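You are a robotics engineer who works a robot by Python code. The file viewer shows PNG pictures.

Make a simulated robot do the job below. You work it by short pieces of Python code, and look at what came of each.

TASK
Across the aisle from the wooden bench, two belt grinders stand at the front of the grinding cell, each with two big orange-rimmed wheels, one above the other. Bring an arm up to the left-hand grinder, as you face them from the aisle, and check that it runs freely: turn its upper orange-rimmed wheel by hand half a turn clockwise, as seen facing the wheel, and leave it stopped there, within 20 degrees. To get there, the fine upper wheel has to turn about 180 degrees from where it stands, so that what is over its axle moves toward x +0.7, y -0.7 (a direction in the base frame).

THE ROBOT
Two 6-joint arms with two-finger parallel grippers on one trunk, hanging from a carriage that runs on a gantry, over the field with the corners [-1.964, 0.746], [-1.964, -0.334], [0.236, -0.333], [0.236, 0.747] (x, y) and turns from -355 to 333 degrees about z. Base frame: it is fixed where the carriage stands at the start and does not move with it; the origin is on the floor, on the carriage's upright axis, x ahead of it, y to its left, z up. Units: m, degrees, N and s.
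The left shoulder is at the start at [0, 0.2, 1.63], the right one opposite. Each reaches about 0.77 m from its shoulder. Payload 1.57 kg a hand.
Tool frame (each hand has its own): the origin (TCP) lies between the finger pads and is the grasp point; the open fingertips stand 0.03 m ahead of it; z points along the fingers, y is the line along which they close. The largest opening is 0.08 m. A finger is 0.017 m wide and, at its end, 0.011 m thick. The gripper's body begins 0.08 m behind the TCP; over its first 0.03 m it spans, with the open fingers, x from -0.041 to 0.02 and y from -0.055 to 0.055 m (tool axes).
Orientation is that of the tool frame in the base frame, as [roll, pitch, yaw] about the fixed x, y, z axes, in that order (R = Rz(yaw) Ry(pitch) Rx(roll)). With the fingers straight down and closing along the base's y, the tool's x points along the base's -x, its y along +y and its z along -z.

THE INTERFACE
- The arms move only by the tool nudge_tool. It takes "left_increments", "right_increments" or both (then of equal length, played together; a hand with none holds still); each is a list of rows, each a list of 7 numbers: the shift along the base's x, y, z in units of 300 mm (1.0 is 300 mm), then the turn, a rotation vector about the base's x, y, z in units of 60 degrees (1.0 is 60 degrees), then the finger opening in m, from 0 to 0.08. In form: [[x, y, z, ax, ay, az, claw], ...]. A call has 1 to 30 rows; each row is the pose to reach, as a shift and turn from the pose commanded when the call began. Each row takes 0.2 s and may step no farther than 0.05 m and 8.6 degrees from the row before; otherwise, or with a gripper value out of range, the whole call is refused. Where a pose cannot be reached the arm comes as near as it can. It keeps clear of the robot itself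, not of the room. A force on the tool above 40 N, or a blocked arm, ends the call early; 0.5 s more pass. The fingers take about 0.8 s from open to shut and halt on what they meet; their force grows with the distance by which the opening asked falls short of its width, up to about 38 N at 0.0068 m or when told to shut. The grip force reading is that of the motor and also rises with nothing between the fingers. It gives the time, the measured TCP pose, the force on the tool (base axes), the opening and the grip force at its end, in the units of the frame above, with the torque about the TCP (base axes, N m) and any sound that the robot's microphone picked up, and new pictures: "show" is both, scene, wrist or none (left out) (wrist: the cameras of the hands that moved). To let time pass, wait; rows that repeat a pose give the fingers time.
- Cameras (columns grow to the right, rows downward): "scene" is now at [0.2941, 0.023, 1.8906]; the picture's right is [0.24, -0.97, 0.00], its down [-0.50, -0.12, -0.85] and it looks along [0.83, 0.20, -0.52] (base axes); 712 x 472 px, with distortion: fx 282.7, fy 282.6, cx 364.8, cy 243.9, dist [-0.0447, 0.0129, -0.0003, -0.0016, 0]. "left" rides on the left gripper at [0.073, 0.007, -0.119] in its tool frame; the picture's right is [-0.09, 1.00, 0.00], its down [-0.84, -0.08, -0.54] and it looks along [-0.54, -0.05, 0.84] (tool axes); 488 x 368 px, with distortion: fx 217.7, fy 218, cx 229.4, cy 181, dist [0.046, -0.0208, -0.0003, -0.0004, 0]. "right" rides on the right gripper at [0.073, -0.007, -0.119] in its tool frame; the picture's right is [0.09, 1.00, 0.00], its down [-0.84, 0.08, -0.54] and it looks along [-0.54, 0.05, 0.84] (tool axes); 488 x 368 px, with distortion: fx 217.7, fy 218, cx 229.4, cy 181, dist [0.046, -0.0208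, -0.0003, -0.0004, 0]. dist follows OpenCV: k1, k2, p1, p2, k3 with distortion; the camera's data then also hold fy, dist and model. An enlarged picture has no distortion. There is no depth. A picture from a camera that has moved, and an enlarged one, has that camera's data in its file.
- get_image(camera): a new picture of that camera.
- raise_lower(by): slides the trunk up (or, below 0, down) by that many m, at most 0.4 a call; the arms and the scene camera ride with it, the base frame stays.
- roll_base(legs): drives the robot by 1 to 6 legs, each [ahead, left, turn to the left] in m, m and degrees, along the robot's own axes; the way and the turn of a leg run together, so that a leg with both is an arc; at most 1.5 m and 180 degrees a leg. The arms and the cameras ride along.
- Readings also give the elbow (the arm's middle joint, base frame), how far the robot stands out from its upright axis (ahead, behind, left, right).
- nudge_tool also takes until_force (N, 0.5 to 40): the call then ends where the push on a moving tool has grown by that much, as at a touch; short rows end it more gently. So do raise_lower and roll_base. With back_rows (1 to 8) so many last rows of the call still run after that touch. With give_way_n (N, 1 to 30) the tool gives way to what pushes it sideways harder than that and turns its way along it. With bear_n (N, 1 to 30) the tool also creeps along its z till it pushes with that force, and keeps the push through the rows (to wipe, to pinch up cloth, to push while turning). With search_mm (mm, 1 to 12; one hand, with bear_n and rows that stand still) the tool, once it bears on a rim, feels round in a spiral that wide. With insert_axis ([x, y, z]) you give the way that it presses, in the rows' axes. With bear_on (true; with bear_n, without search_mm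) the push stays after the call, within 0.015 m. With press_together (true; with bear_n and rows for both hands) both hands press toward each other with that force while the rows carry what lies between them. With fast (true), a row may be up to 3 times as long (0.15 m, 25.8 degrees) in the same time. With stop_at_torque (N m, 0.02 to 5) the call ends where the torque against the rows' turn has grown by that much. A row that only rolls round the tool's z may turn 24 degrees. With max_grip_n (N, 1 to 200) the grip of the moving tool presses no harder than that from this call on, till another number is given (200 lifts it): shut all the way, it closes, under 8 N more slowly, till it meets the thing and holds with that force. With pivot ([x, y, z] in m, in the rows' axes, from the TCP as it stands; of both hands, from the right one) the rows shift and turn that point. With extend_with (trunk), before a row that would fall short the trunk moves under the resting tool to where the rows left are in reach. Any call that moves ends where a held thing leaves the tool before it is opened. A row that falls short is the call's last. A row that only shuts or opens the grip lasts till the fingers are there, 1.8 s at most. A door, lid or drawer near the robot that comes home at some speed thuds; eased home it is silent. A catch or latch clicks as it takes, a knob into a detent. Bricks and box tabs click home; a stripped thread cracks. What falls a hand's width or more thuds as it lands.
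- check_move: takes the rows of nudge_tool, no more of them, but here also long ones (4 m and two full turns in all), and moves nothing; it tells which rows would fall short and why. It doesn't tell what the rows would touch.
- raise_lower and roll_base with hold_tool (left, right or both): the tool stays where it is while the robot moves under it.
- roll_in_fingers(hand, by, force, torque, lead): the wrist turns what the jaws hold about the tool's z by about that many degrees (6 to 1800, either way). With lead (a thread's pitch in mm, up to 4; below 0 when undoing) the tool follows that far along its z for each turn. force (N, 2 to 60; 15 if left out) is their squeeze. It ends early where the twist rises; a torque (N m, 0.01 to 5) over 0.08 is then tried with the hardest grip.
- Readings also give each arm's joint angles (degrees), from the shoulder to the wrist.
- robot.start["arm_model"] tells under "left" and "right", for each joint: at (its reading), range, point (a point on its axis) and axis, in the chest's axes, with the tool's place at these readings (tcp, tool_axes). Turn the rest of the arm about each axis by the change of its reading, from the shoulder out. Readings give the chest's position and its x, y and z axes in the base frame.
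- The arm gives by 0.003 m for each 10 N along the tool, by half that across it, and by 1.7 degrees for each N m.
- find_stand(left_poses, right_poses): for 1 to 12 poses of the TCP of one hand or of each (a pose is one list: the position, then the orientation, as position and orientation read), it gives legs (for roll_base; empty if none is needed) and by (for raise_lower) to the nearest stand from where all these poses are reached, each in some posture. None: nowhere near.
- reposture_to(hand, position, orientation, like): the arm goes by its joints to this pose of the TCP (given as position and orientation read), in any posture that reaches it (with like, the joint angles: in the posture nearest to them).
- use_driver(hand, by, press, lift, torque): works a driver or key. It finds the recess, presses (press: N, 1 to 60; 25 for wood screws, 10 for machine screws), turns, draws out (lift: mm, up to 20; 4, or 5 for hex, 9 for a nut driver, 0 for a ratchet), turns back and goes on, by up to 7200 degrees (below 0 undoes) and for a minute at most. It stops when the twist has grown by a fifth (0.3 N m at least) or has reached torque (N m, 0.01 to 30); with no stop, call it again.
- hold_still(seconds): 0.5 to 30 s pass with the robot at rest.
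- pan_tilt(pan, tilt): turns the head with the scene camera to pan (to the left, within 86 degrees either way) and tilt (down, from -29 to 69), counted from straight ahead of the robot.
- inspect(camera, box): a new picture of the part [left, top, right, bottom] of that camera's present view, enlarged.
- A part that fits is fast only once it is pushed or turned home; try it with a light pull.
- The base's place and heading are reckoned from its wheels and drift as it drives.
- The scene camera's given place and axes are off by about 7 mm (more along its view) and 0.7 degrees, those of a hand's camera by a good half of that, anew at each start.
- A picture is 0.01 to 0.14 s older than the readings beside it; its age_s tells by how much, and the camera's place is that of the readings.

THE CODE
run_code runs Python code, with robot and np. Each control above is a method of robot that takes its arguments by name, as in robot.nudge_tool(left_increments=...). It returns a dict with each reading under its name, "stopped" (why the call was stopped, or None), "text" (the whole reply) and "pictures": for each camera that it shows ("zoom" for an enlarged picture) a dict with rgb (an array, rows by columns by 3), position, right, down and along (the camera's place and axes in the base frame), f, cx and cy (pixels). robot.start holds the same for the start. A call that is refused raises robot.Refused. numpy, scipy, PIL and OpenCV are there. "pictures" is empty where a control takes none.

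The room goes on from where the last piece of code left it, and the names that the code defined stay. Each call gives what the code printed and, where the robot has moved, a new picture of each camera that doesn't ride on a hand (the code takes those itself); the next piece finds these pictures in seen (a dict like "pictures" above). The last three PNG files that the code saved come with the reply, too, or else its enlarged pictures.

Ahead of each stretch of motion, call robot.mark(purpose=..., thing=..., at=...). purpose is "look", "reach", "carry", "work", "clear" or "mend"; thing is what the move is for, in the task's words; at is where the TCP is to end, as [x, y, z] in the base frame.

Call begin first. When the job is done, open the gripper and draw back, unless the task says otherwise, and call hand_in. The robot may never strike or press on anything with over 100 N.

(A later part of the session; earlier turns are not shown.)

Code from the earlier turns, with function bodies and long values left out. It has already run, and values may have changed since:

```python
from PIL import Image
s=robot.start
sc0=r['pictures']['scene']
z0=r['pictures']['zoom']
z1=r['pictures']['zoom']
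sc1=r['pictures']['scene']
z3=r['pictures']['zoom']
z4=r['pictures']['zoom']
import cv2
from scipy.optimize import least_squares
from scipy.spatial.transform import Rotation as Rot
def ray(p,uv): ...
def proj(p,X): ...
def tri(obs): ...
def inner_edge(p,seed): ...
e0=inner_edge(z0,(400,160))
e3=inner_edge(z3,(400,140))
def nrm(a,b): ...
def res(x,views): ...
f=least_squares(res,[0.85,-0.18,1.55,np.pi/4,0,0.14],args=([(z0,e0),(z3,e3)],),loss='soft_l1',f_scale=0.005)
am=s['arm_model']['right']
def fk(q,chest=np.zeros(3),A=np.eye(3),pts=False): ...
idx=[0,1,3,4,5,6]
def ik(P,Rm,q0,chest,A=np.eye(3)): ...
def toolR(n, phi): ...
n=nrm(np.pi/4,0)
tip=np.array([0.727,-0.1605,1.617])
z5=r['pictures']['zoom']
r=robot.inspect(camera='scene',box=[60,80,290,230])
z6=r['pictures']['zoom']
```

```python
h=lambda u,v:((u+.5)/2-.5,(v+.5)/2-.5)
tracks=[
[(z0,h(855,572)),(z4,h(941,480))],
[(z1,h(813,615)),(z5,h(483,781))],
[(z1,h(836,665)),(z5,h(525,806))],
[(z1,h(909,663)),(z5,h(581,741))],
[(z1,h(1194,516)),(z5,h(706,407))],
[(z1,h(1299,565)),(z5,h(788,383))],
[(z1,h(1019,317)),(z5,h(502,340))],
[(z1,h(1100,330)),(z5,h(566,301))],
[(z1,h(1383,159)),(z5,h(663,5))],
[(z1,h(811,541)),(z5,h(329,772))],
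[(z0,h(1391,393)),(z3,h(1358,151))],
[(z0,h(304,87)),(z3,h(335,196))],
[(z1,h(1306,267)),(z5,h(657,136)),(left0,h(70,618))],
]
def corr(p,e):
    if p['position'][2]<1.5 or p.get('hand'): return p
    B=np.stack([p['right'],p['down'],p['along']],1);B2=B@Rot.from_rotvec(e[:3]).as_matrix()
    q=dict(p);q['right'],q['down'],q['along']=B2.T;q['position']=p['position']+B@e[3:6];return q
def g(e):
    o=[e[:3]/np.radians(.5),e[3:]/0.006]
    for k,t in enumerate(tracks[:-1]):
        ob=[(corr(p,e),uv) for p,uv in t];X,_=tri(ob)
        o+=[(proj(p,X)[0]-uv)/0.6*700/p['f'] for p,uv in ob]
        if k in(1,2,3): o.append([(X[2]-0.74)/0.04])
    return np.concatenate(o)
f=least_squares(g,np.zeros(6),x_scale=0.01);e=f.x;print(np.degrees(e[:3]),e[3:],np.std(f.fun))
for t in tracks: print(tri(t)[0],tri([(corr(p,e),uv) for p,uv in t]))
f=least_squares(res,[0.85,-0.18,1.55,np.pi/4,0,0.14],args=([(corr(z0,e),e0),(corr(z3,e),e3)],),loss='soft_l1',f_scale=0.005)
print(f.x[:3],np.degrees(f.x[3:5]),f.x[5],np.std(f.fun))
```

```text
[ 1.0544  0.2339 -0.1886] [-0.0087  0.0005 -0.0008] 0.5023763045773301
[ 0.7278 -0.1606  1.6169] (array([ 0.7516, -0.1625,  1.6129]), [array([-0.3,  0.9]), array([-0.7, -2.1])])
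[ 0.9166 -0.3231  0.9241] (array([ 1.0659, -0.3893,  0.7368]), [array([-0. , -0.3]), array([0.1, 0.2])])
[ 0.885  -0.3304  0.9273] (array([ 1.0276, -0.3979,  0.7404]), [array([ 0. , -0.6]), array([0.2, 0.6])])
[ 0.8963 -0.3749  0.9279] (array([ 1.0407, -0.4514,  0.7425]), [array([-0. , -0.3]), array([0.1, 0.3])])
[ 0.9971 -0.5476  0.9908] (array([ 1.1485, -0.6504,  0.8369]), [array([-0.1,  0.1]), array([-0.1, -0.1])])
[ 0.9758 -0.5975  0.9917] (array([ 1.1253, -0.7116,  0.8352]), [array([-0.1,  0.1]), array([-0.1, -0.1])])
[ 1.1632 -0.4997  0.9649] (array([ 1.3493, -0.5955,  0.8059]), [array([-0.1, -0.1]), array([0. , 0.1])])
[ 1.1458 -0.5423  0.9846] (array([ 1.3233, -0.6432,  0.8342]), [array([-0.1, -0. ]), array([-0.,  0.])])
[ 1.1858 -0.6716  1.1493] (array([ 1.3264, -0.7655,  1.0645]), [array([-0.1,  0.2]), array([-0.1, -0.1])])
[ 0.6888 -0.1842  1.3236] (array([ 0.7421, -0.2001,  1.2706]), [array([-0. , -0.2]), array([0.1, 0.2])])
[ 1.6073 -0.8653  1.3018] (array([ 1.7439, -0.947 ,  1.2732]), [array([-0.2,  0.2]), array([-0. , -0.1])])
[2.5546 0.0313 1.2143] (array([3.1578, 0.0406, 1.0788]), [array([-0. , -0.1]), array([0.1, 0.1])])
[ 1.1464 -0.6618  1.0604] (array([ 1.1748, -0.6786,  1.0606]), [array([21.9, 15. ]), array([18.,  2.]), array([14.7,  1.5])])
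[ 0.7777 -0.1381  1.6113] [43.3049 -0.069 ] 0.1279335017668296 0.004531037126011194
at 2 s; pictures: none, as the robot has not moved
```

```python
robot.mark(purpose='reach',thing='upper orange-rimmed wheel of the left-hand grinder',at=[0.486,-0.495,1.0])
r=robot.roll_base(legs=[[0.13,-0.32,0]]);print(r['text']); sc2=r['pictures']['scene']
robot.mark(purpose='look',thing='upper orange-rimmed wheel of the left-hand grinder',at=list(r['right_position']))
r=robot.pan_tilt(pan=15,tilt=35); sc3=r['pictures']['scene']; last=r
print({a:b for a,b in sc3.items() if a!='rgb'})
Image.fromarray(sc3['rgb']).resize((1424,944),Image.LANCZOS).save('sc3.png')
```

```text
time: 4.0
left_position: [0.362, -0.1193, 0.9998]
left_orientation: [180.0, 28.6, -179.9]
left_ft_force: [-0.4, -0.5, 0.0]
left_wrist_torque: [0.01, 0.02, -0.02]
left_finger_gap: 0.0803
left_gripper_force: 0.0
left_joint angles: [0.0, -20.1, 0.0, 82.9, 0.0, -34.2, 0.0]
left_elbow: [0.0596, -0.1199, 1.3319]
right_position: [0.4876, -0.4948, 1.0005]
right_orientation: [-180.0, 0.0, 180.0]
right_ft_force: [0.2, -0.3, 0.2]
right_wrist_torque: [0.01, 0.0, 0.01]
right_finger_gap: 0.0798
right_gripper_force: 0.0
right_joint angles: [-3.9, 30.8, 0.0, 24.2, 0.0, -55.0, 3.9]
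right_elbow: [0.3148, -0.5051, 1.386]
trunk travel left (down, up): [-0.63, 0.006]
robot x, y, heading: [0.1273, -0.3191, 0.1]
stands out: [0.397, 0.133, 0.263, 0.267]
chest position: [0.1311, -0.3191, 1.6296]
chest axes: [[1.0, 0.0, 0.0], [0.0, 1.0, 0.0001], [0.0, -0.0001, 1.0]]
head pan, tilt: [-45.0, 31.3]
{'position': array([ 0.423 , -0.2947,  1.8844]), 'right': array([ 0.2589, -0.9659,  0.    ]), 'down': array([-0.5542, -0.1486, -0.819 ]), 'along': array([ 0.7911,  0.2121, -0.5738]), 'f': 282.7, 'cx': 364.8, 'cy': 243.9, 'fy': 282.6, 'dist': array([-0.0447,  0.0129, -0.0003, -0.0016,  0.    ]), 'model': 'radial', 'age_s': 0.022}
at 6 s; pictures: scene, sc3.png
```

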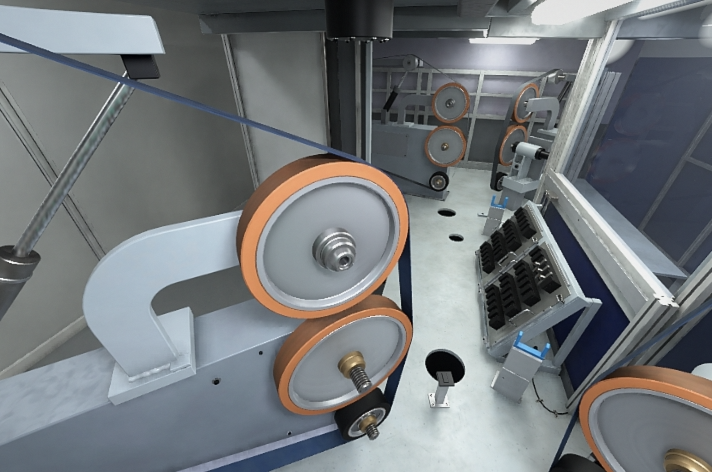

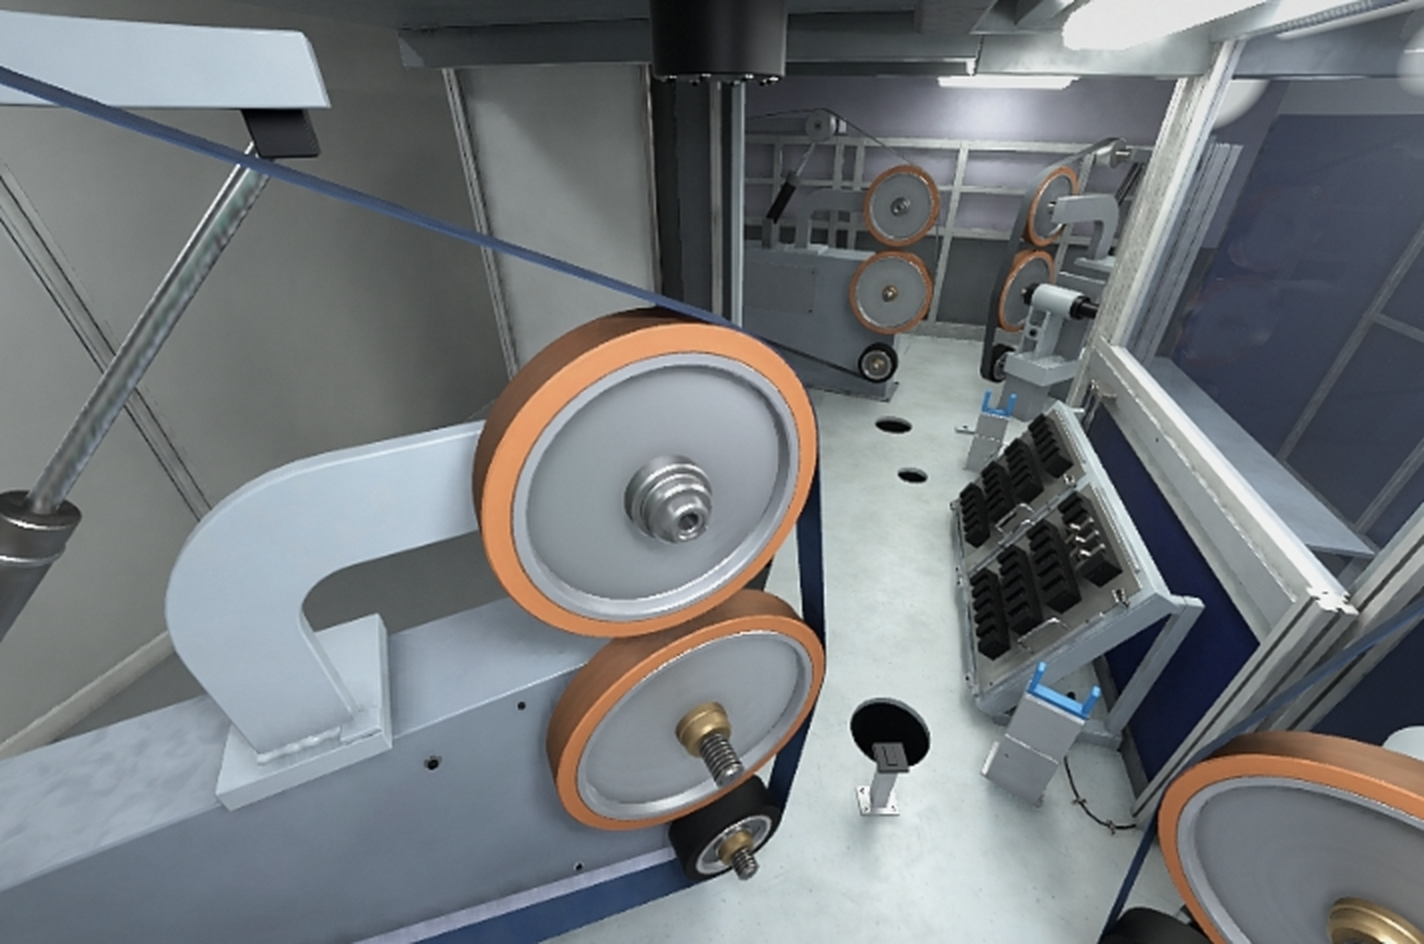

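```python
def zoom(cam,box,name=None):
    p=robot.inspect(camera=cam,box=box)['pictures']['zoom']
    if cam!='scene': p['hand']=True
    if name: Image.fromarray(p['rgb']).resize((p['rgb'].shape[1]*2,p['rgb'].shape[0]*2),Image.LANCZOS).save(name+'.png')
    return p
print(last['text'])
w0=zoom('scene',[228,148,420,326],'w0')
hb0=zoom('scene',[295,210,380,290],'hb0')
z7=zoom('scene',[340,310,560,450],'z7')
```

```text
time: 5.7
left_position: [0.3607, -0.1206, 1.0]
left_orientation: [180.0, 28.6, -179.9]
left_ft_force: [0.5, 0.5, 0.2]
left_wrist_torque: [-0.03, 0.03, 0.0]
left_finger_gap: 0.0803
left_gripper_force: 0.1
left_joint angles: [0.0, -20.1, 0.0, 82.9, 0.0, -34.2, 0.0]
left_elbow: [0.0586, -0.1149, 1.3354]
right_position: [0.4879, -0.4953, 1.0006]
right_orientation: [-180.0, 0.0, 180.0]
right_ft_force: [0.5, 0.3, 1.2]
right_wrist_torque: [-0.02, 0.0, 0.02]
right_finger_gap: 0.0798
right_gripper_force: 0.0
right_joint angles: [-3.9, 30.8, 0.0, 24.2, 0.0, -55.0, 3.9]
right_elbow: [0.3148, -0.5051, 1.386]
trunk travel left (down, up): [-0.63, 0.006]
robot x, y, heading: [0.1275, -0.3195, 0.1]
stands out: [0.397, 0.133, 0.263, 0.267]
chest position: [0.1314, -0.3195, 1.6296]
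chest axes: [[1.0, 0.0, 0.0], [0.0, 1.0, 0.0], [0.0, 0.0, 1.0]]
head pan, tilt: [15.0, 35.0]
at 6 s; pictures: w0.png, hb0.png, z7.png
```

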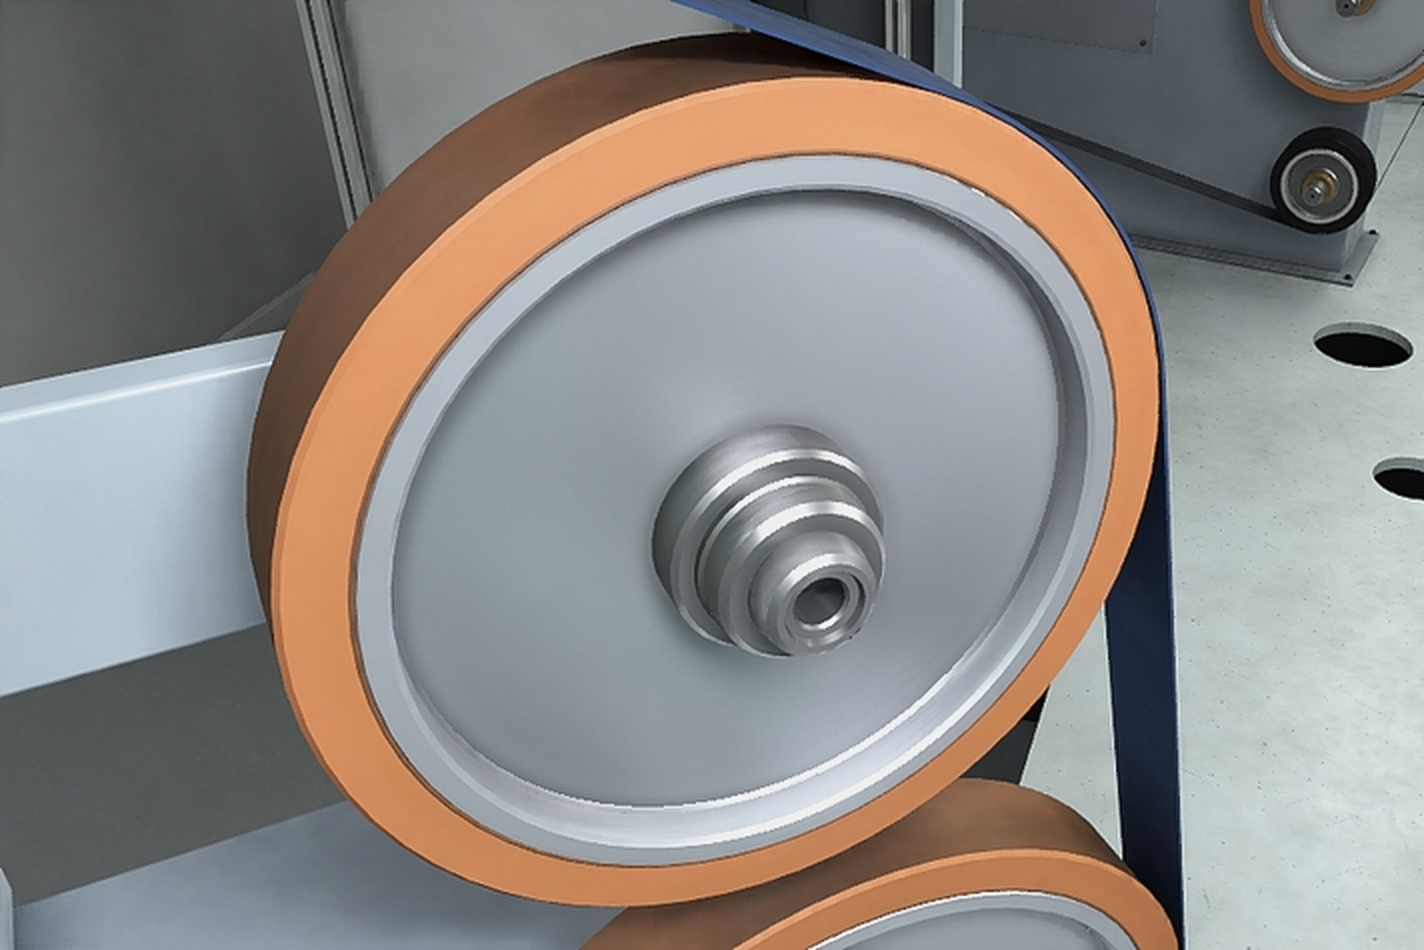

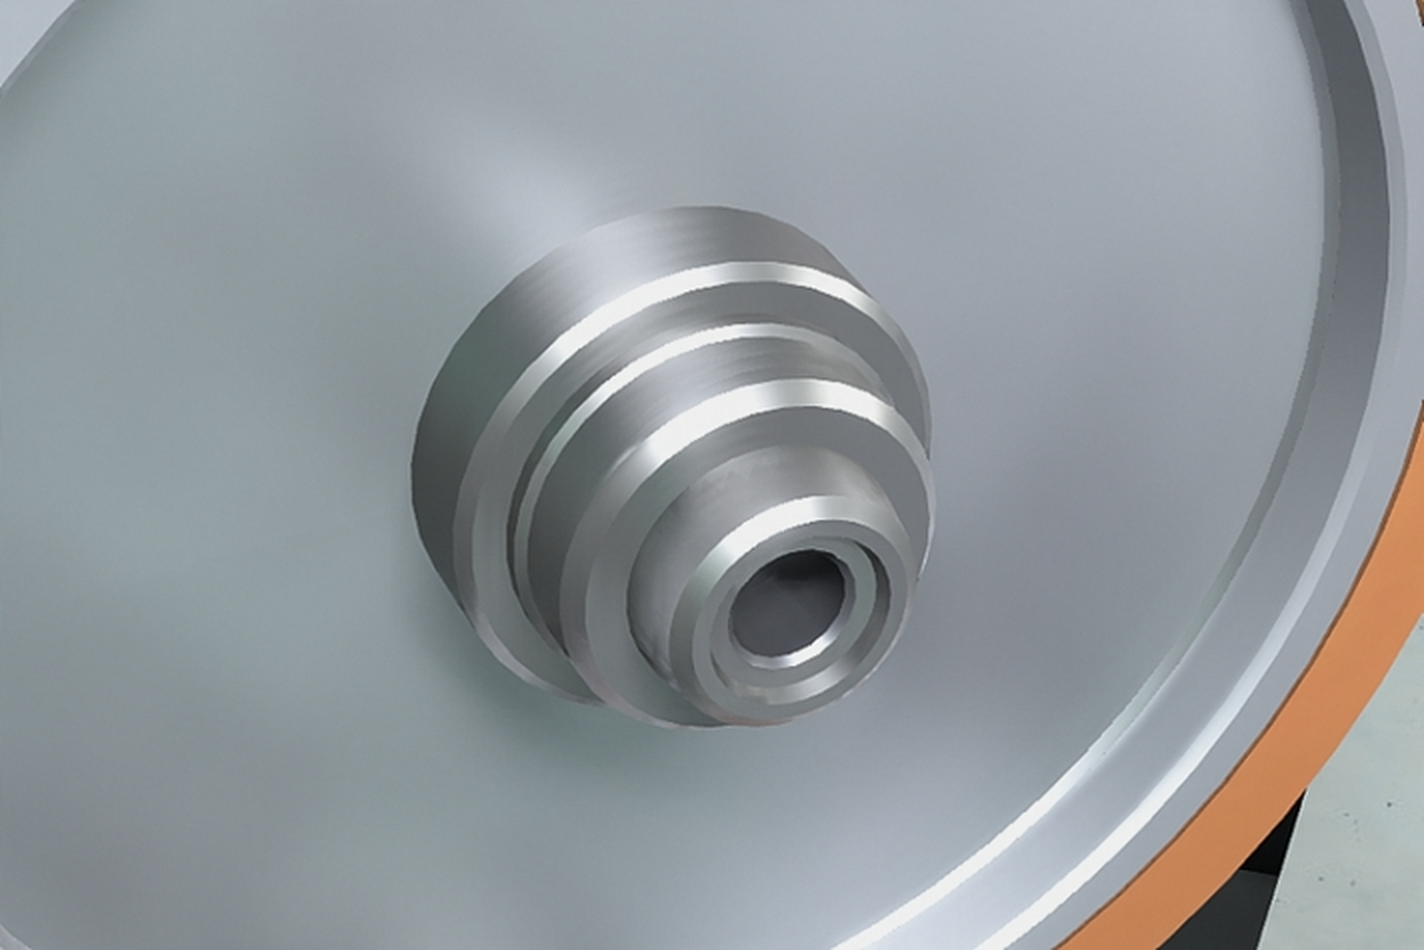

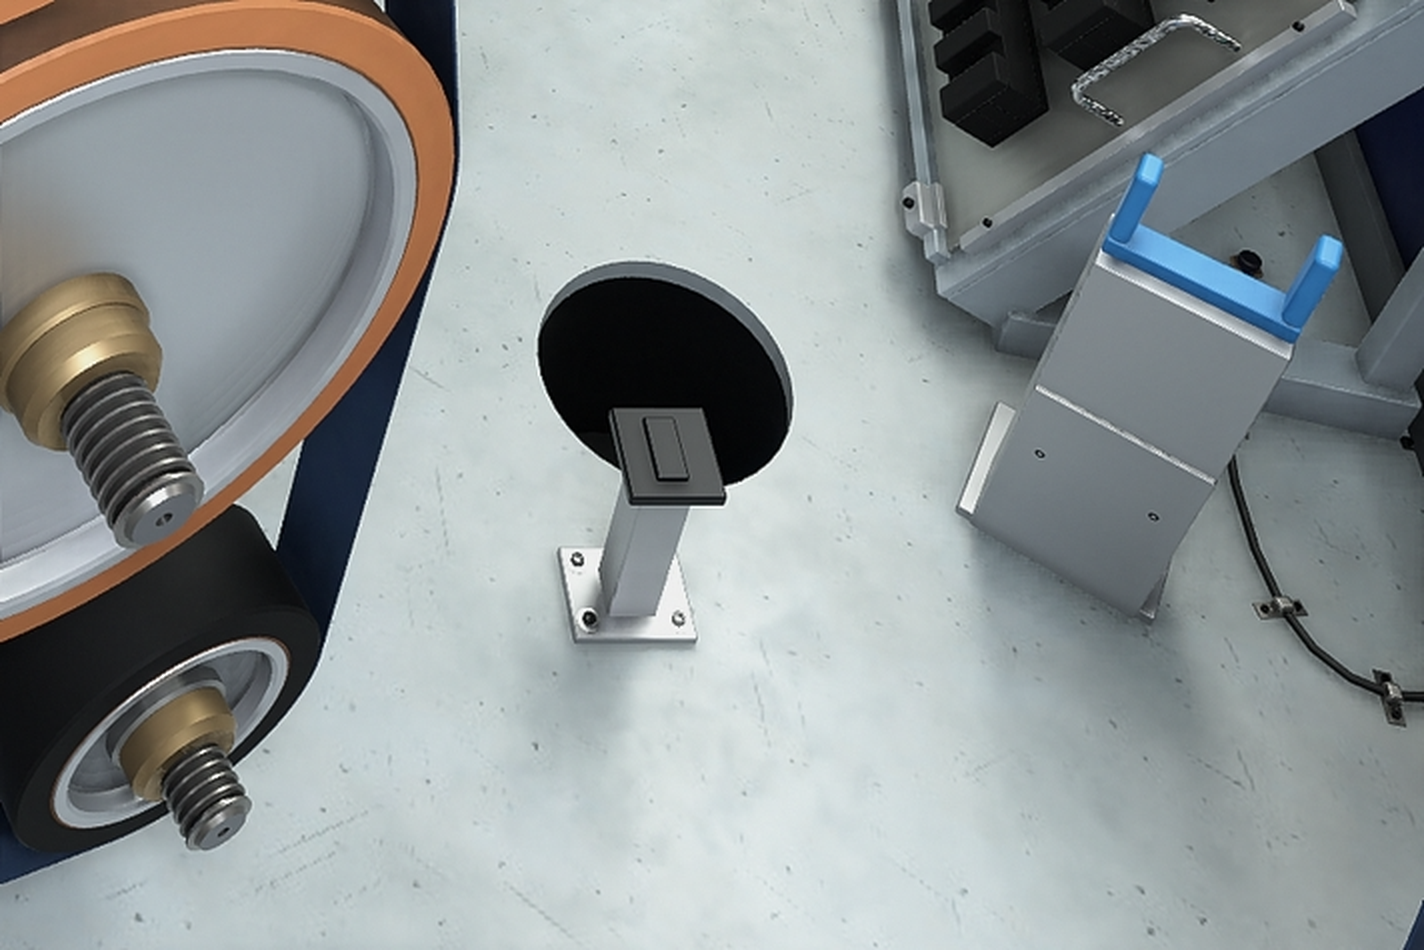

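```python
add=[(hb0,h(800,620)),(z7,h(577,559)),(z7,h(590,619)),(z7,h(678,619)),(z7,h(1040,454)),(z7,h(1153,517)),(z7,h(908,203)),(z7,h(987,222)),(z7,h(1299,26)),(z7,h(164,518)),None,(w0,h(1143,43)),(z7,h(1151,159))]
T2=[t[:2]+([a] if a else []) for t,a in zip(tracks,add)]
T2.append([(z0,h(481,227)),(w0,h(1315,193))])
T2.append([(z1,h(680,831)),(z7,h(224,831))])
def corr2(p,e):
    q=corr(p,e)
    if p['position'][0]<0.35 and len(e)>6 and not p.get('hand'):  # old stand: odometry error
        Rz=Rot.from_rotvec([0,0,e[6]]).as_matrix();q=dict(q)
        for k in('right','down','along'):q[k]=Rz@q[k]
        q['position']=Rz@q['position']+e[7:10]
    return q
ew=inner_edge(w0,(350,180))
def g(x):
    e=x[:10]
    o=[e[:3]/np.radians(.6),e[3:6]/0.006,[e[6]/np.radians(.3)],e[7:9]/0.004,[e[9]/0.001]]
    for k,t in enumerate(T2):
        ob=[(corr2(p,e),uv) for p,uv in t];X,_=tri(ob)
        o+=[(proj(p,X)[0]-uv)/0.6*700/p['f'] for p,uv in ob]
    o.append(res(x[10:],[(corr2(p,e),ed) for p,ed in((z0,e0),(z3,e3),(w0,ew))])/0.015)
    return np.concatenate(o)
f=least_squares(g,np.r_[np.zeros(10),0.777,-0.138,1.611,.76,0,.128],x_scale=0.01);e=f.x[:10];W=f.x[10:]
print(np.degrees(e[:3]),e[3:6],np.degrees(e[6]),e[7:],np.std(f.fun));print(W[:3],np.degrees(W[3:5]),W[5])
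for t in T2: print(tri([(corr2(p,e),uv) for p,uv in t]))
for p,ed in((z0,e0),(z3,e3),(w0,ew)):
    ff=least_squares(lambda x:res(np.r_[x,W[5]],[(corr2(p,e),ed)]),W[:5],loss='soft_l1',f_scale=0.004);print(ff.x[:3],np.degrees(ff.x[3:]),ff.fun.std())
```

```text
[ 1.1868  0.2974 -0.1158] [-0.007   0.0001 -0.0001] 0.023808221864762735 [0.0003 0.0001 0.0001] 0.25237796381779637
[ 0.7862 -0.1419  1.6081] [43.275   0.0578] 0.13001239818194574
(array([ 0.7595, -0.1667,  1.6095]), [array([-0.3,  1.6]), array([-0.3, -2.3]), array([-0.3, -1.7])])
(array([ 1.0968, -0.4053,  0.6967]), [array([-0., -0.]), array([-0. ,  0.1]), array([-0. , -0.1])])
(array([ 1.0607, -0.4161,  0.6946]), [array([-0.1, -0.4]), array([0.3, 0.3]), array([-0.1, -0.1])])
(array([ 1.0729, -0.471 ,  0.6991]), [array([-0.1, -0.2]), array([0.1, 0.1]), array([-0.,  0.])])
(array([ 1.1888, -0.6812,  0.7921]), [array([-0.2,  0.1]), array([ 0.2, -0.1]), array([-0.2, -0.2])])
(array([ 1.1629, -0.7438,  0.7922]), [array([-0. ,  0.1]), array([0.1, 0. ]), array([-0.2, -0.3])])
(array([ 1.4013, -0.6255,  0.7574]), [array([-0.2, -0.2]), array([0.3, 0.1]), array([-0.2, -0.2])])
(array([ 1.3598, -0.6666,  0.8016]), [array([ 0. , -0.1]), array([-0.2,  0.1]), array([0.1, 0.2])])
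(array([ 1.3624, -0.7932,  1.0392]), [array([0. , 0.1]), array([-0. ,  0.1]), array([-0.1, -0.2])])
(array([ 0.7532, -0.2058,  1.259 ]), [array([-0. ,  0.2]), array([-0.5, -0.4]), array([0.1, 0.3])])
(array([ 1.7881, -0.978 ,  1.258 ]), [array([-0. , -0.2]), array([0. , 0.2])])
(array([3.1959, 0.0365, 1.0749]), [array([0.1, 0. ]), array([-0.2, -0. ]), array([-0. ,  0.1])])
(array([ 1.224 , -0.6821,  1.0399]), [array([0.8, 0. ]), array([-1.2,  0.3]), array([0.7, 0.7])])
(array([ 3.0103, -0.3097,  0.8925]), [array([-0. ,  0.1]), array([-0.1, -0.1])])
(array([ 0.7988, -0.2266,  0.9071]), [array([-0. ,  0.1]), array([-0. , -0.2])])
[ 0.7862 -0.1419  1.608 ] [43.255   0.0065] 0.002920577697694003
[ 0.7854 -0.1419  1.6085] [43.3615  0.1905] 0.0027499761335426855
[ 0.786  -0.142   1.6082] [43.2347  0.1207] 0.0019168905357550034
at 6 s; pictures: none, as the robot has not moved
```

```python
C=W[:3].copy();n=nrm(W[3],0);up=np.array([0,0,1.]);rt=np.cross(n,up)
cir={'big base':([(411,470),(700,206),(560,250),(430,385),(820,245)],[(407,490),(440,345),(520,243),(440,645)]),
'big front':([(455,530),(540,355),(760,262),(880,305)],[(533,490),(560,345),(640,245),(570,665)]),
'mid rear':([(527,560),(750,337)],[(621,470),(650,350)]),
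'mid front':([(560,600),(645,440),(800,380),(935,510)],[(708,470),(740,350),(800,287)]),
'tip base':([(628,600),(800,447)],[(768,490),(800,380)]),
'tip front':([(668,630),(820,496),(760,725),(917,585)],[(853,490),(885,385)])}
for k,(a,b) in cir.items():
    def gg(x):
        o=[]
        for p,L in((corr2(hb0,e),a),(corr2(z4,e),b)):
            d=ray(p,[h(*u) for u in L]);c=C+x[0]*n;t=((c-p['position'])@n)/(d@n)
            o+=list(np.linalg.norm(p['position']+t[:,None]*d-c,axis=1)-x[1])
        return o
    ff=least_squares(gg,[0,0.03]);print(k,ff.x,np.round(ff.fun*1000,1))
def unroll(p,r0,r1,a0=0,a1=0,nr=40,Cc=None):
    Cc=C if Cc is None else Cc
    th=np.radians(np.arange(0,360,.5));out=[]
    for rr,aa in zip(np.linspace(r0,r1,nr),np.linspace(a0,a1,nr)):
        P=Cc+aa*n+rr*(np.cos(th)[:,None]*up+np.sin(th)[:,None]*rt);out.append(proj(p,P))
    m=np.array(out,np.float32)
    return cv2.remap(p['rgb'].astype(np.float32),m[...,0],m[...,1],cv2.INTER_LINEAR)
def avgzoom(cam,box,N=6):
    L=[zoom(cam,box) for i in range(N)];p=dict(L[0]);p['rgb']=np.mean([l['rgb'] for l in L],0);return p
WB=[228,148,420,326]
wa0=corr2(avgzoom('scene',WB),e)
def strips(p): return [unroll(p,0.133,0.149),unroll(p,0.153,0.153,0.004,0.066),unroll(p,0.045,0.11,0.018,0.018)]
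def show(S,name):
    rows=[]
    for u in S:
        hp=cv2.GaussianBlur(u,(0,0),1.2)-cv2.GaussianBlur(u,(0,0),sigmaX=20,sigmaY=1.2)
        rows+=[np.clip(128+hp*25,0,255),np.zeros((3,720,3))]
    im=np.concatenate(rows).astype(np.uint8);Image.fromarray(im).resize((1440,im.shape[0]*2)).save(name)
show(strips(wa0)+strips(corr2(z3,e))+strips(corr2(z0,e)),'un.png')
```

```text
big base [0.0143 0.0373] [-0.2  0.4 -0.1  0.4 -0.1  0.1 -0.  -0.2 -0.2]
big front [-0.0022  0.0371] [-0.5  0.2  0.2  0.2 -0.4  0.5 -0.2 -0. ]
mid rear [-0.0082  0.0287] [-0.3  0.2 -0.6  0.7]
mid front [-0.0201  0.0286] [-0.3  0.1  0.  -0.1 -0.4  0.3  0.3]
tip base [-0.003   0.0179] [ 0.7 -1.9 -4.9  6.1]
tip front [-0.0184  0.0196] [ -4.5  -6.6  11.2  10.5 -11.2   0.7]
at 6 s; pictures: un.png
```

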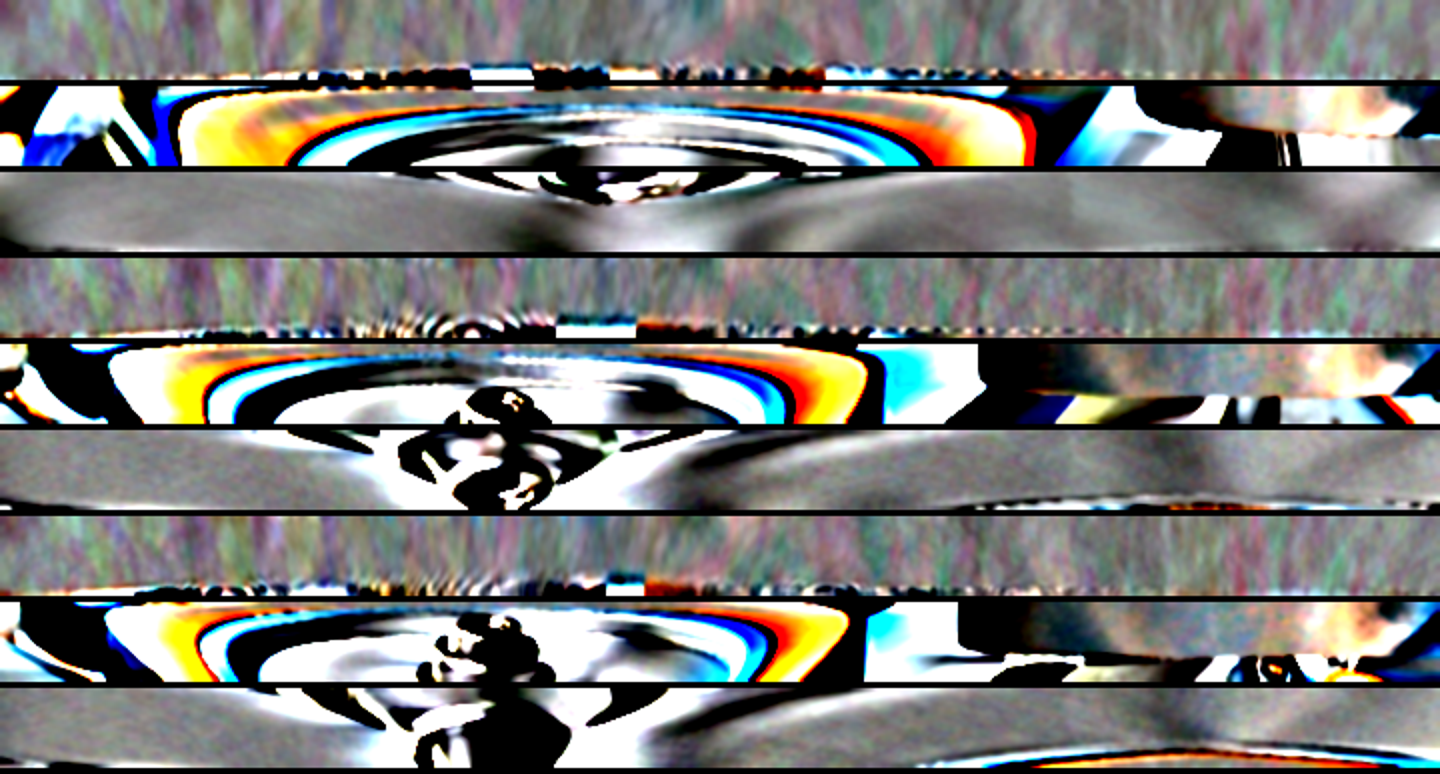

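```python
chest=np.array(last['chest position'])
q0=np.array(last['right_joint angles'])
for a in(-0.11,-0.095,-0.085,-0.037):
    print(a,ik(C+a*n,toolR(n,90),[-20,55,0,70,30,-40,-110],chest))
Ppre=C-0.095*n;Rpre=toolR(n,90)
q1,_=ik(Ppre,Rpre,[-20,55,0,70,30,-40,-110],chest)
P0=np.array(last['right_position']);R0=Rot.from_euler('xyz',last['right_orientation'],degrees=True).as_matrix()
def path(u):
    w=np.full(7,u);w[1]=u**1.8;w[3]=1-(1-u)**1.7
    q=q0+(q1-q0)*w;q[3]+=8*np.sin(np.pi*u)**2*u;q[5]+=4*np.sin(np.pi*u)
    return q
us=np.linspace(0,1,400);F=[fk(path(u),chest) for u in us]
cost=np.r_[0,np.cumsum([max(np.linalg.norm(F[i+1][0]-F[i][0])/0.05,np.degrees(Rot.from_matrix(F[i+1][1]@F[i][1].T).magnitude())/8.6) for i in range(399)])]
print('min rows',cost[-1])
N=26;v=np.minimum(1,np.minimum(np.arange(1,N+1)/3.5,np.arange(N,0,-1)/5));cs=np.cumsum(v)/v.sum()*cost[-1]
rows=[];off=P0-F[0][0]
stud=np.array([0.7532,-0.2058,1.259])
for c in cs:
    u=np.interp(c,cost,us);P,Rm=fk(path(u),chest);P=P+off*(1-u)
    rows.append([*((P-P0)/0.3),*(np.degrees(Rot.from_matrix(Rm@R0.T).as_rotvec())/60),0.08])
    ft=P+0.03*Rm[:,2]
    print(np.round(path(u)),P,'tip a %.3f'%((ft-C)@n),'stud %.3f'%np.linalg.norm(ft-stud))
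print(robot.check_move(right_increments=rows)['text'])
print('right grinder stud',tri([(corr2(z5,e),h(1350,160)),(corr2(sc3,e),(712,500))]))
Image.fromarray(sc2['rgb']).resize((1424,944),Image.LANCZOS).save('sc2.png')
```

```text
-0.11 (array([ -19.7496,   49.5279,    0.    ,   87.6492,   30.7002,  -51.4458, -110.3032]), np.float64(1.3431771071144924e-13))
-0.095 (array([ -20.5115,   51.7065,    0.    ,   82.5152,   31.0428,  -48.6359, -111.6855]), np.float64(7.166893672360615e-08))
-0.085 (array([ -20.994 ,   53.2596,    0.    ,   78.88  ,   31.4225,  -46.6731, -112.7391]), np.float64(1.5151564391768126e-08))
-0.037 (array([ -23.062 ,   62.4744,    0.    ,   57.6051,   36.3145,  -35.7044, -120.8249]), np.float64(1.449293549207524e-13))
min rows 17.702802082596296
[ -4.  31.   0.  25.   0. -55.   3.] [ 0.4963 -0.4924  1.0042] tip a -0.451 stud 0.478
[ -4.  31.   0.  28.   1. -54.  -0.] [ 0.5129 -0.4863  1.0119] tip a -0.433 stud 0.460
[ -5.  31.   0.  31.   2. -54.  -4.] [ 0.5372 -0.477   1.0252] tip a -0.407 stud 0.433
[ -6.  31.   0.  35.   3. -53.  -9.] [ 0.5645 -0.4658  1.0429] tip a -0.377 stud 0.400
[ -6.  31.   0.  38.   5. -52. -13.] [ 0.5907 -0.4541  1.0631] tip a -0.348 stud 0.366
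[ -7.  32.   0.  42.   6. -52. -18.] [ 0.6154 -0.4421  1.0856] tip a -0.320 stud 0.333
[ -8.  32.   0.  46.   7. -51. -22.] [ 0.6385 -0.4299  1.1103] tip a -0.292 stud 0.299
[ -8.  33.   0.  49.   8. -50. -27.] [ 0.6597 -0.4174  1.137 ] tip a -0.266 stud 0.265
[ -9.  33.   0.  53.   9. -50. -31.] [ 0.679  -0.4048  1.1655] tip a -0.241 stud 0.233
[-10.  34.   0.  56.  11. -49. -36.] [ 0.6961 -0.3921  1.1957] tip a -0.218 stud 0.202
[-10.  34.   0.  59.  12. -49. -40.] [ 0.7109 -0.3794  1.2271] tip a -0.197 stud 0.175
[-11.  35.   0.  63.  13. -48. -45.] [ 0.7232 -0.3666  1.2596] tip a -0.178 stud 0.153
[-12.  36.   0.  66.  14. -48. -50.] [ 0.7331 -0.3538  1.2926] tip a -0.161 stud 0.139
[-12.  37.   0.  69.  16. -48. -54.] [ 0.7404 -0.341   1.3259] tip a -0.145 stud 0.135
[-13.  38.   0.  72.  17. -48. -59.] [ 0.7454 -0.3281  1.3589] tip a -0.132 stud 0.141
[-14.  39.   0.  74.  18. -47. -64.] [ 0.7481 -0.3152  1.3913] tip a -0.120 stud 0.156
[-14.  40.   0.  76.  20. -47. -70.] [ 0.7487 -0.3021  1.4227] tip a -0.109 stud 0.176
[-15.  41.   0.  78.  21. -47. -75.] [ 0.7477 -0.2889  1.4526] tip a -0.100 stud 0.199
[-16.  43.   0.  80.  23. -47. -81.] [ 0.7451 -0.2753  1.4811] tip a -0.092 stud 0.223
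[-17.  44.   0.  81.  24. -48. -87.] [ 0.7414 -0.2616  1.508 ] tip a -0.085 stud 0.248
[-18.  46.   0.  81.  26. -48. -93.] [ 0.7367 -0.2477  1.5337] tip a -0.079 stud 0.272
[-19.  48.   0.  82.  28. -48. -99.] [ 0.7311 -0.2339  1.5587] tip a -0.073 stud 0.298
[ -19.   49.    0.   82.   29.  -48. -104.] [ 0.7259 -0.223   1.5785] tip a -0.070 stud 0.318
[ -20.   51.    0.   82.   30.  -48. -108.] [ 0.7216 -0.215   1.5934] tip a -0.067 stud 0.334
[ -20.   51.    0.   82.   31.  -49. -110.] [ 0.7185 -0.2097  1.6032] tip a -0.066 stud 0.345
[ -21.   52.    0.   83.   31.  -49. -112.] [ 0.717  -0.2071  1.6081] tip a -0.065 stud 0.350
every row is in reach
right grinder stud (array([ 0.7955, -0.9608,  1.1035]), [array([ 8.4, -0.5]), array([-8.2, -6.4])])
at 6 s; pictures: scene, sc2.png
```

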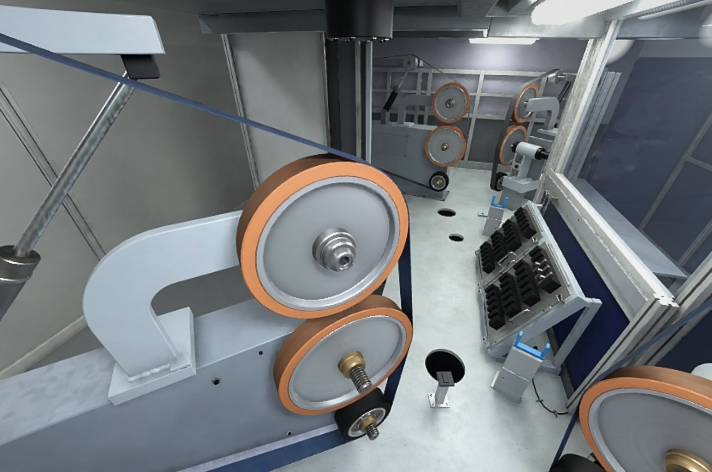

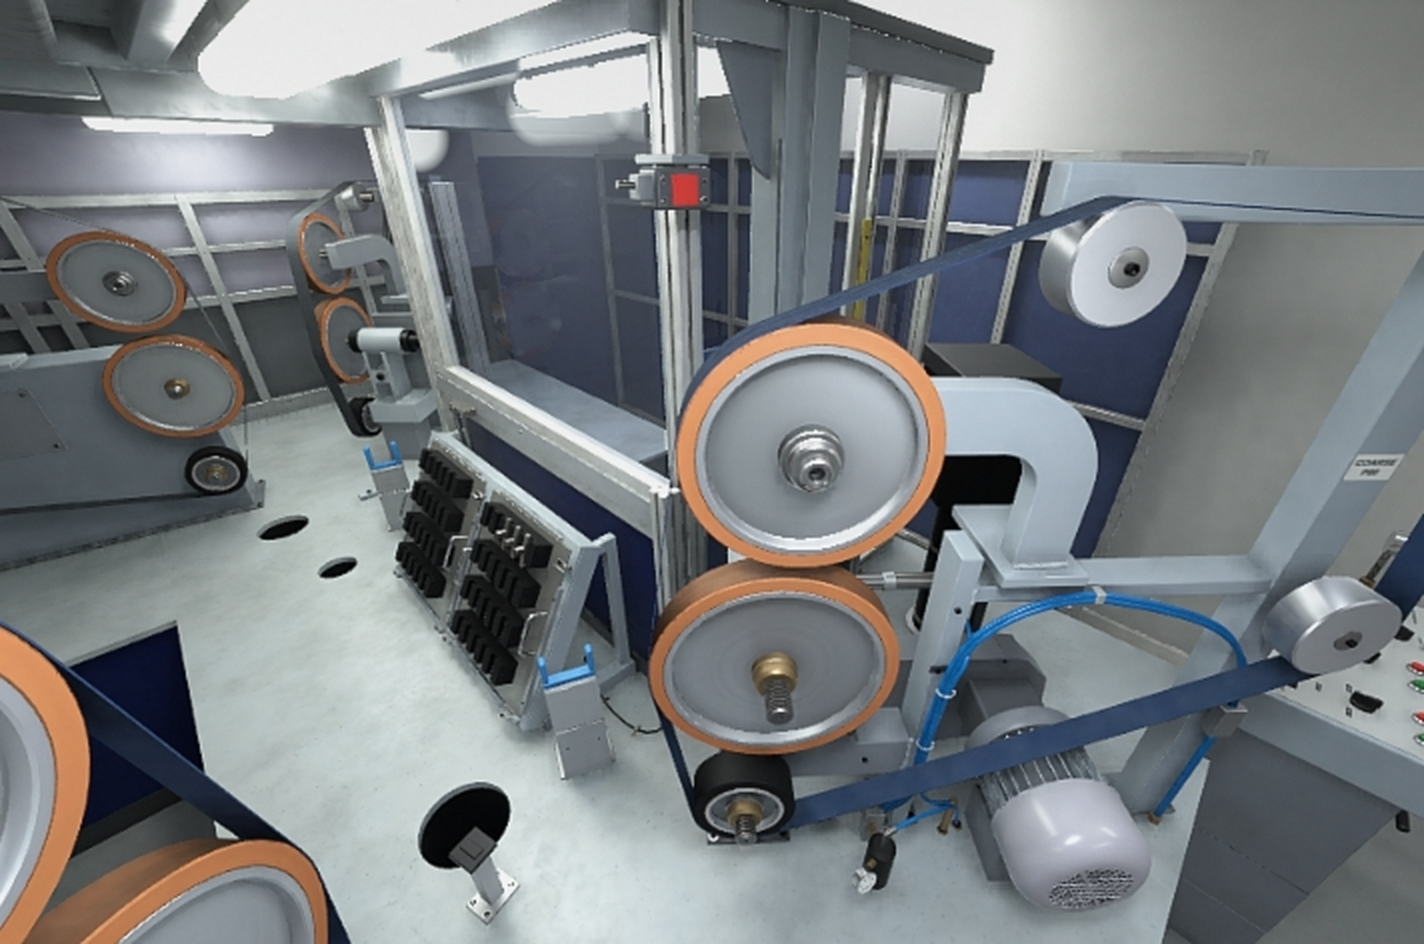

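```python
robot.mark(purpose='reach',thing='upper orange-rimmed wheel of the left-hand grinder',at=[float(x) for x in Ppre])
r=robot.nudge_tool(right_increments=[[float(x) for x in row] for row in rows],show='wrist');print(r['text']);last=r
rw=r['pictures']['right'];rw['hand']=True
Image.fromarray(rw['rgb']).resize((1464,1104),Image.LANCZOS).save('rw.png')
w1=zoom('scene',[290,200,450,340],'w1')
print(Ppre,Rot.from_matrix(Rpre).as_euler('xyz',degrees=True))
```

```text
time: 11.5
left_position: [0.3607, -0.1205, 1.0]
left_orientation: [180.0, 28.6, -179.9]
left_ft_force: [0.5, -0.1, -0.5]
left_wrist_torque: [0.03, 0.02, 0.06]
left_finger_gap: 0.0803
left_gripper_force: 0.0
left_joint angles: [0.0, -20.1, 0.0, 82.9, 0.0, -34.2, 0.0]
left_elbow: [0.0586, -0.1149, 1.3354]
right_position: [0.7178, -0.2067, 1.6071]
right_orientation: [-90.1, -0.1, -46.5]
right_ft_force: [-0.2, -0.1, 0.6]
right_wrist_torque: [0.01, 0.0, 0.02]
right_finger_gap: 0.0798
right_gripper_force: 0.1
right_joint angles: [-20.5, 51.6, 0.0, 82.5, 31.3, -48.7, -112.0]
right_elbow: [0.3718, -0.4269, 1.4682]
right joints allow a turn about the tool's z of: [280.0, -60.0]
trunk travel left (down, up): [-0.63, 0.006]
robot x, y, heading: [0.1275, -0.3195, 0.1]
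stands out: [0.613, 0.133, 0.263, 0.281]
chest position: [0.1314, -0.3195, 1.6296]
chest axes: [[1.0, 0.0, 0.0], [0.0, 1.0, 0.0], [0.0, 0.0, 1.0]]
head pan, tilt: [15.0, 35.0]
[ 0.717  -0.2071  1.6081] [-90.     -0.    -46.725]
at 11 s; pictures: scene, rw.png, w1.png
```

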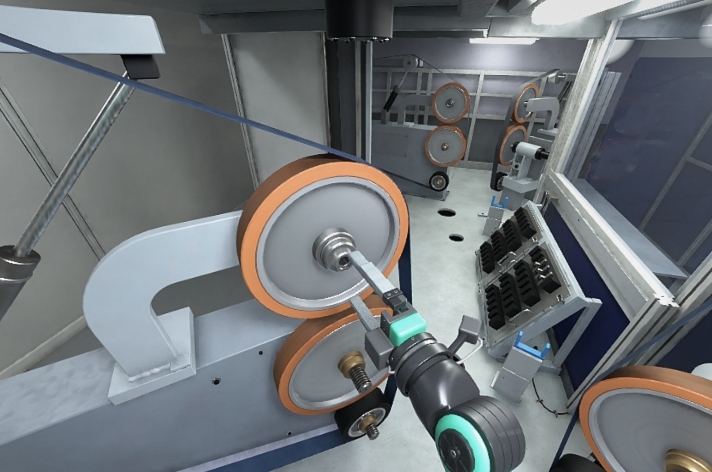

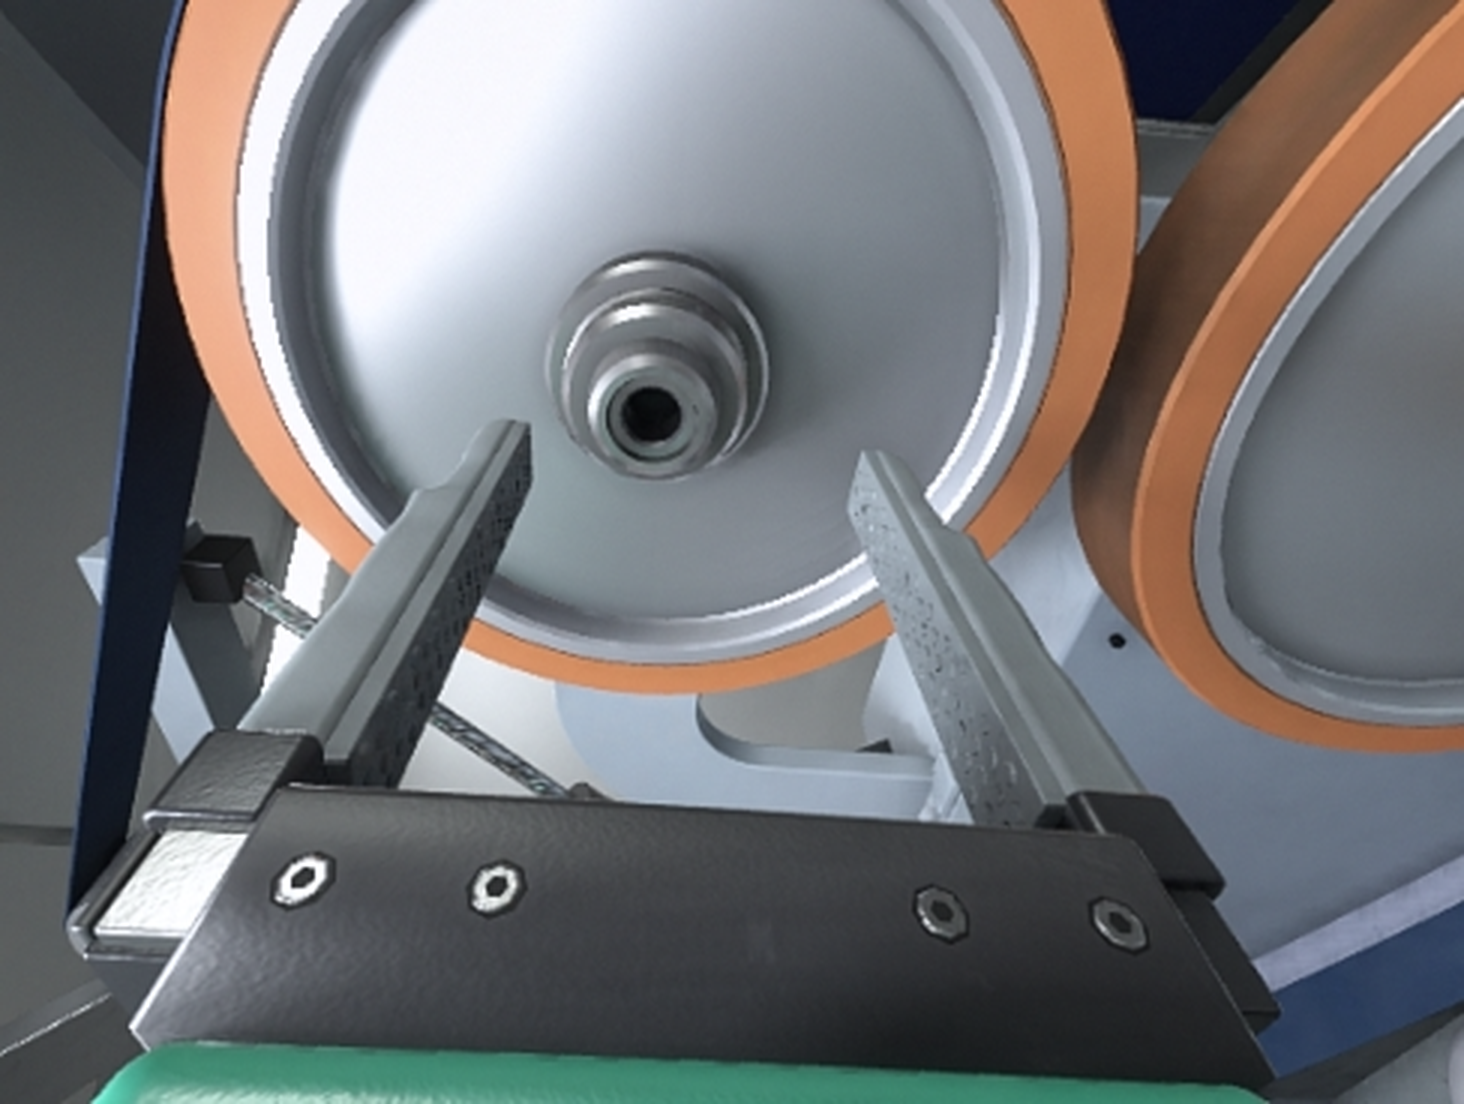

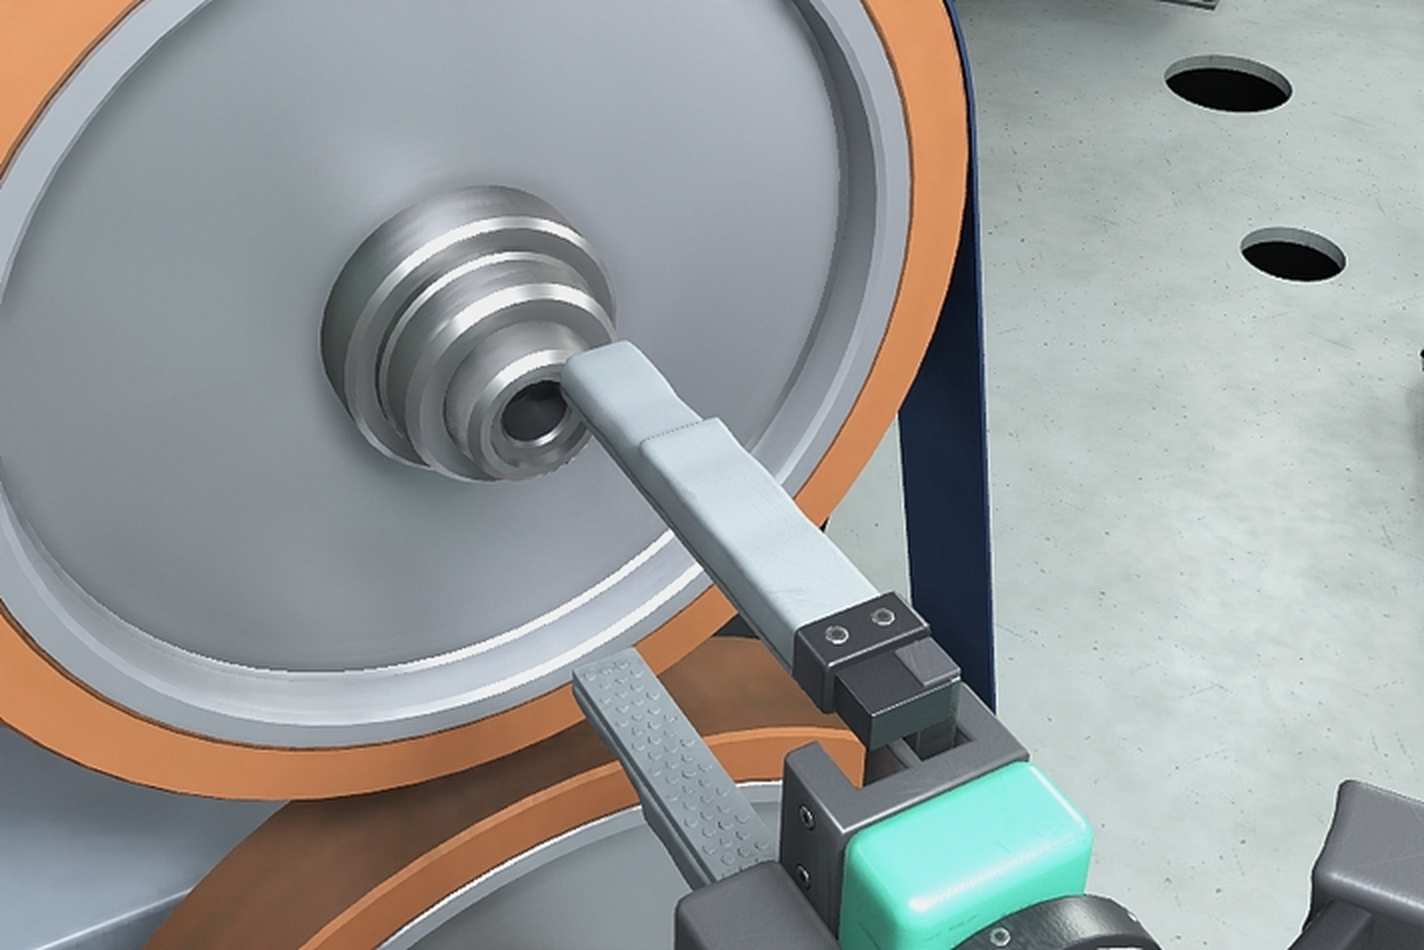

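```python
from PIL import ImageDraw
def pose(r): return np.array(r['right_position']),Rot.from_euler('xyz',r['right_orientation'],degrees=True).as_matrix()
Pt,Rt=pose(last)
hz=zoom('right',[145,70,315,190]); hfull=zoom('right',[40,0,400,260])
def overlay(p,name,Cc):
    im=Image.fromarray(p['rgb'].astype(np.uint8));k=2 if im.width>600 else 3
    im=im.resize((im.width*k,im.height*k),Image.LANCZOS);d=ImageDraw.Draw(im)
    def dots(P,col,rad=2):
        for u,v in (proj(p,P)+.5)*k-.5: d.ellipse([u-rad,v-rad,u+rad,v+rad],fill=col)
    dots(np.array([Pt+Rt@[x,y,0.03] for x in(-.0085,.0085) for y in(-.04,.04)]),'red',3)
    th=np.radians(np.arange(0,360,15))
    for aa,rr in((0,0.13),(0.0143,0.0373),(-0.0201,0.0286),(-0.0365,0.0125),(-0.0365,0)):
        dots(Cc+aa*n+rr*(np.cos(th)[:,None]*up+np.sin(th)[:,None]*rt),'lime')
    im.save(name)
overlay(hz,'hz.png',C);overlay(corr2(w1,e),'w1.png',C);overlay(hfull,'hf.png',C)
print(hz['rgb'].shape)
```

```text
(372, 488, 3)
at 11 s; pictures: hz.png, w1.png, hf.png
```

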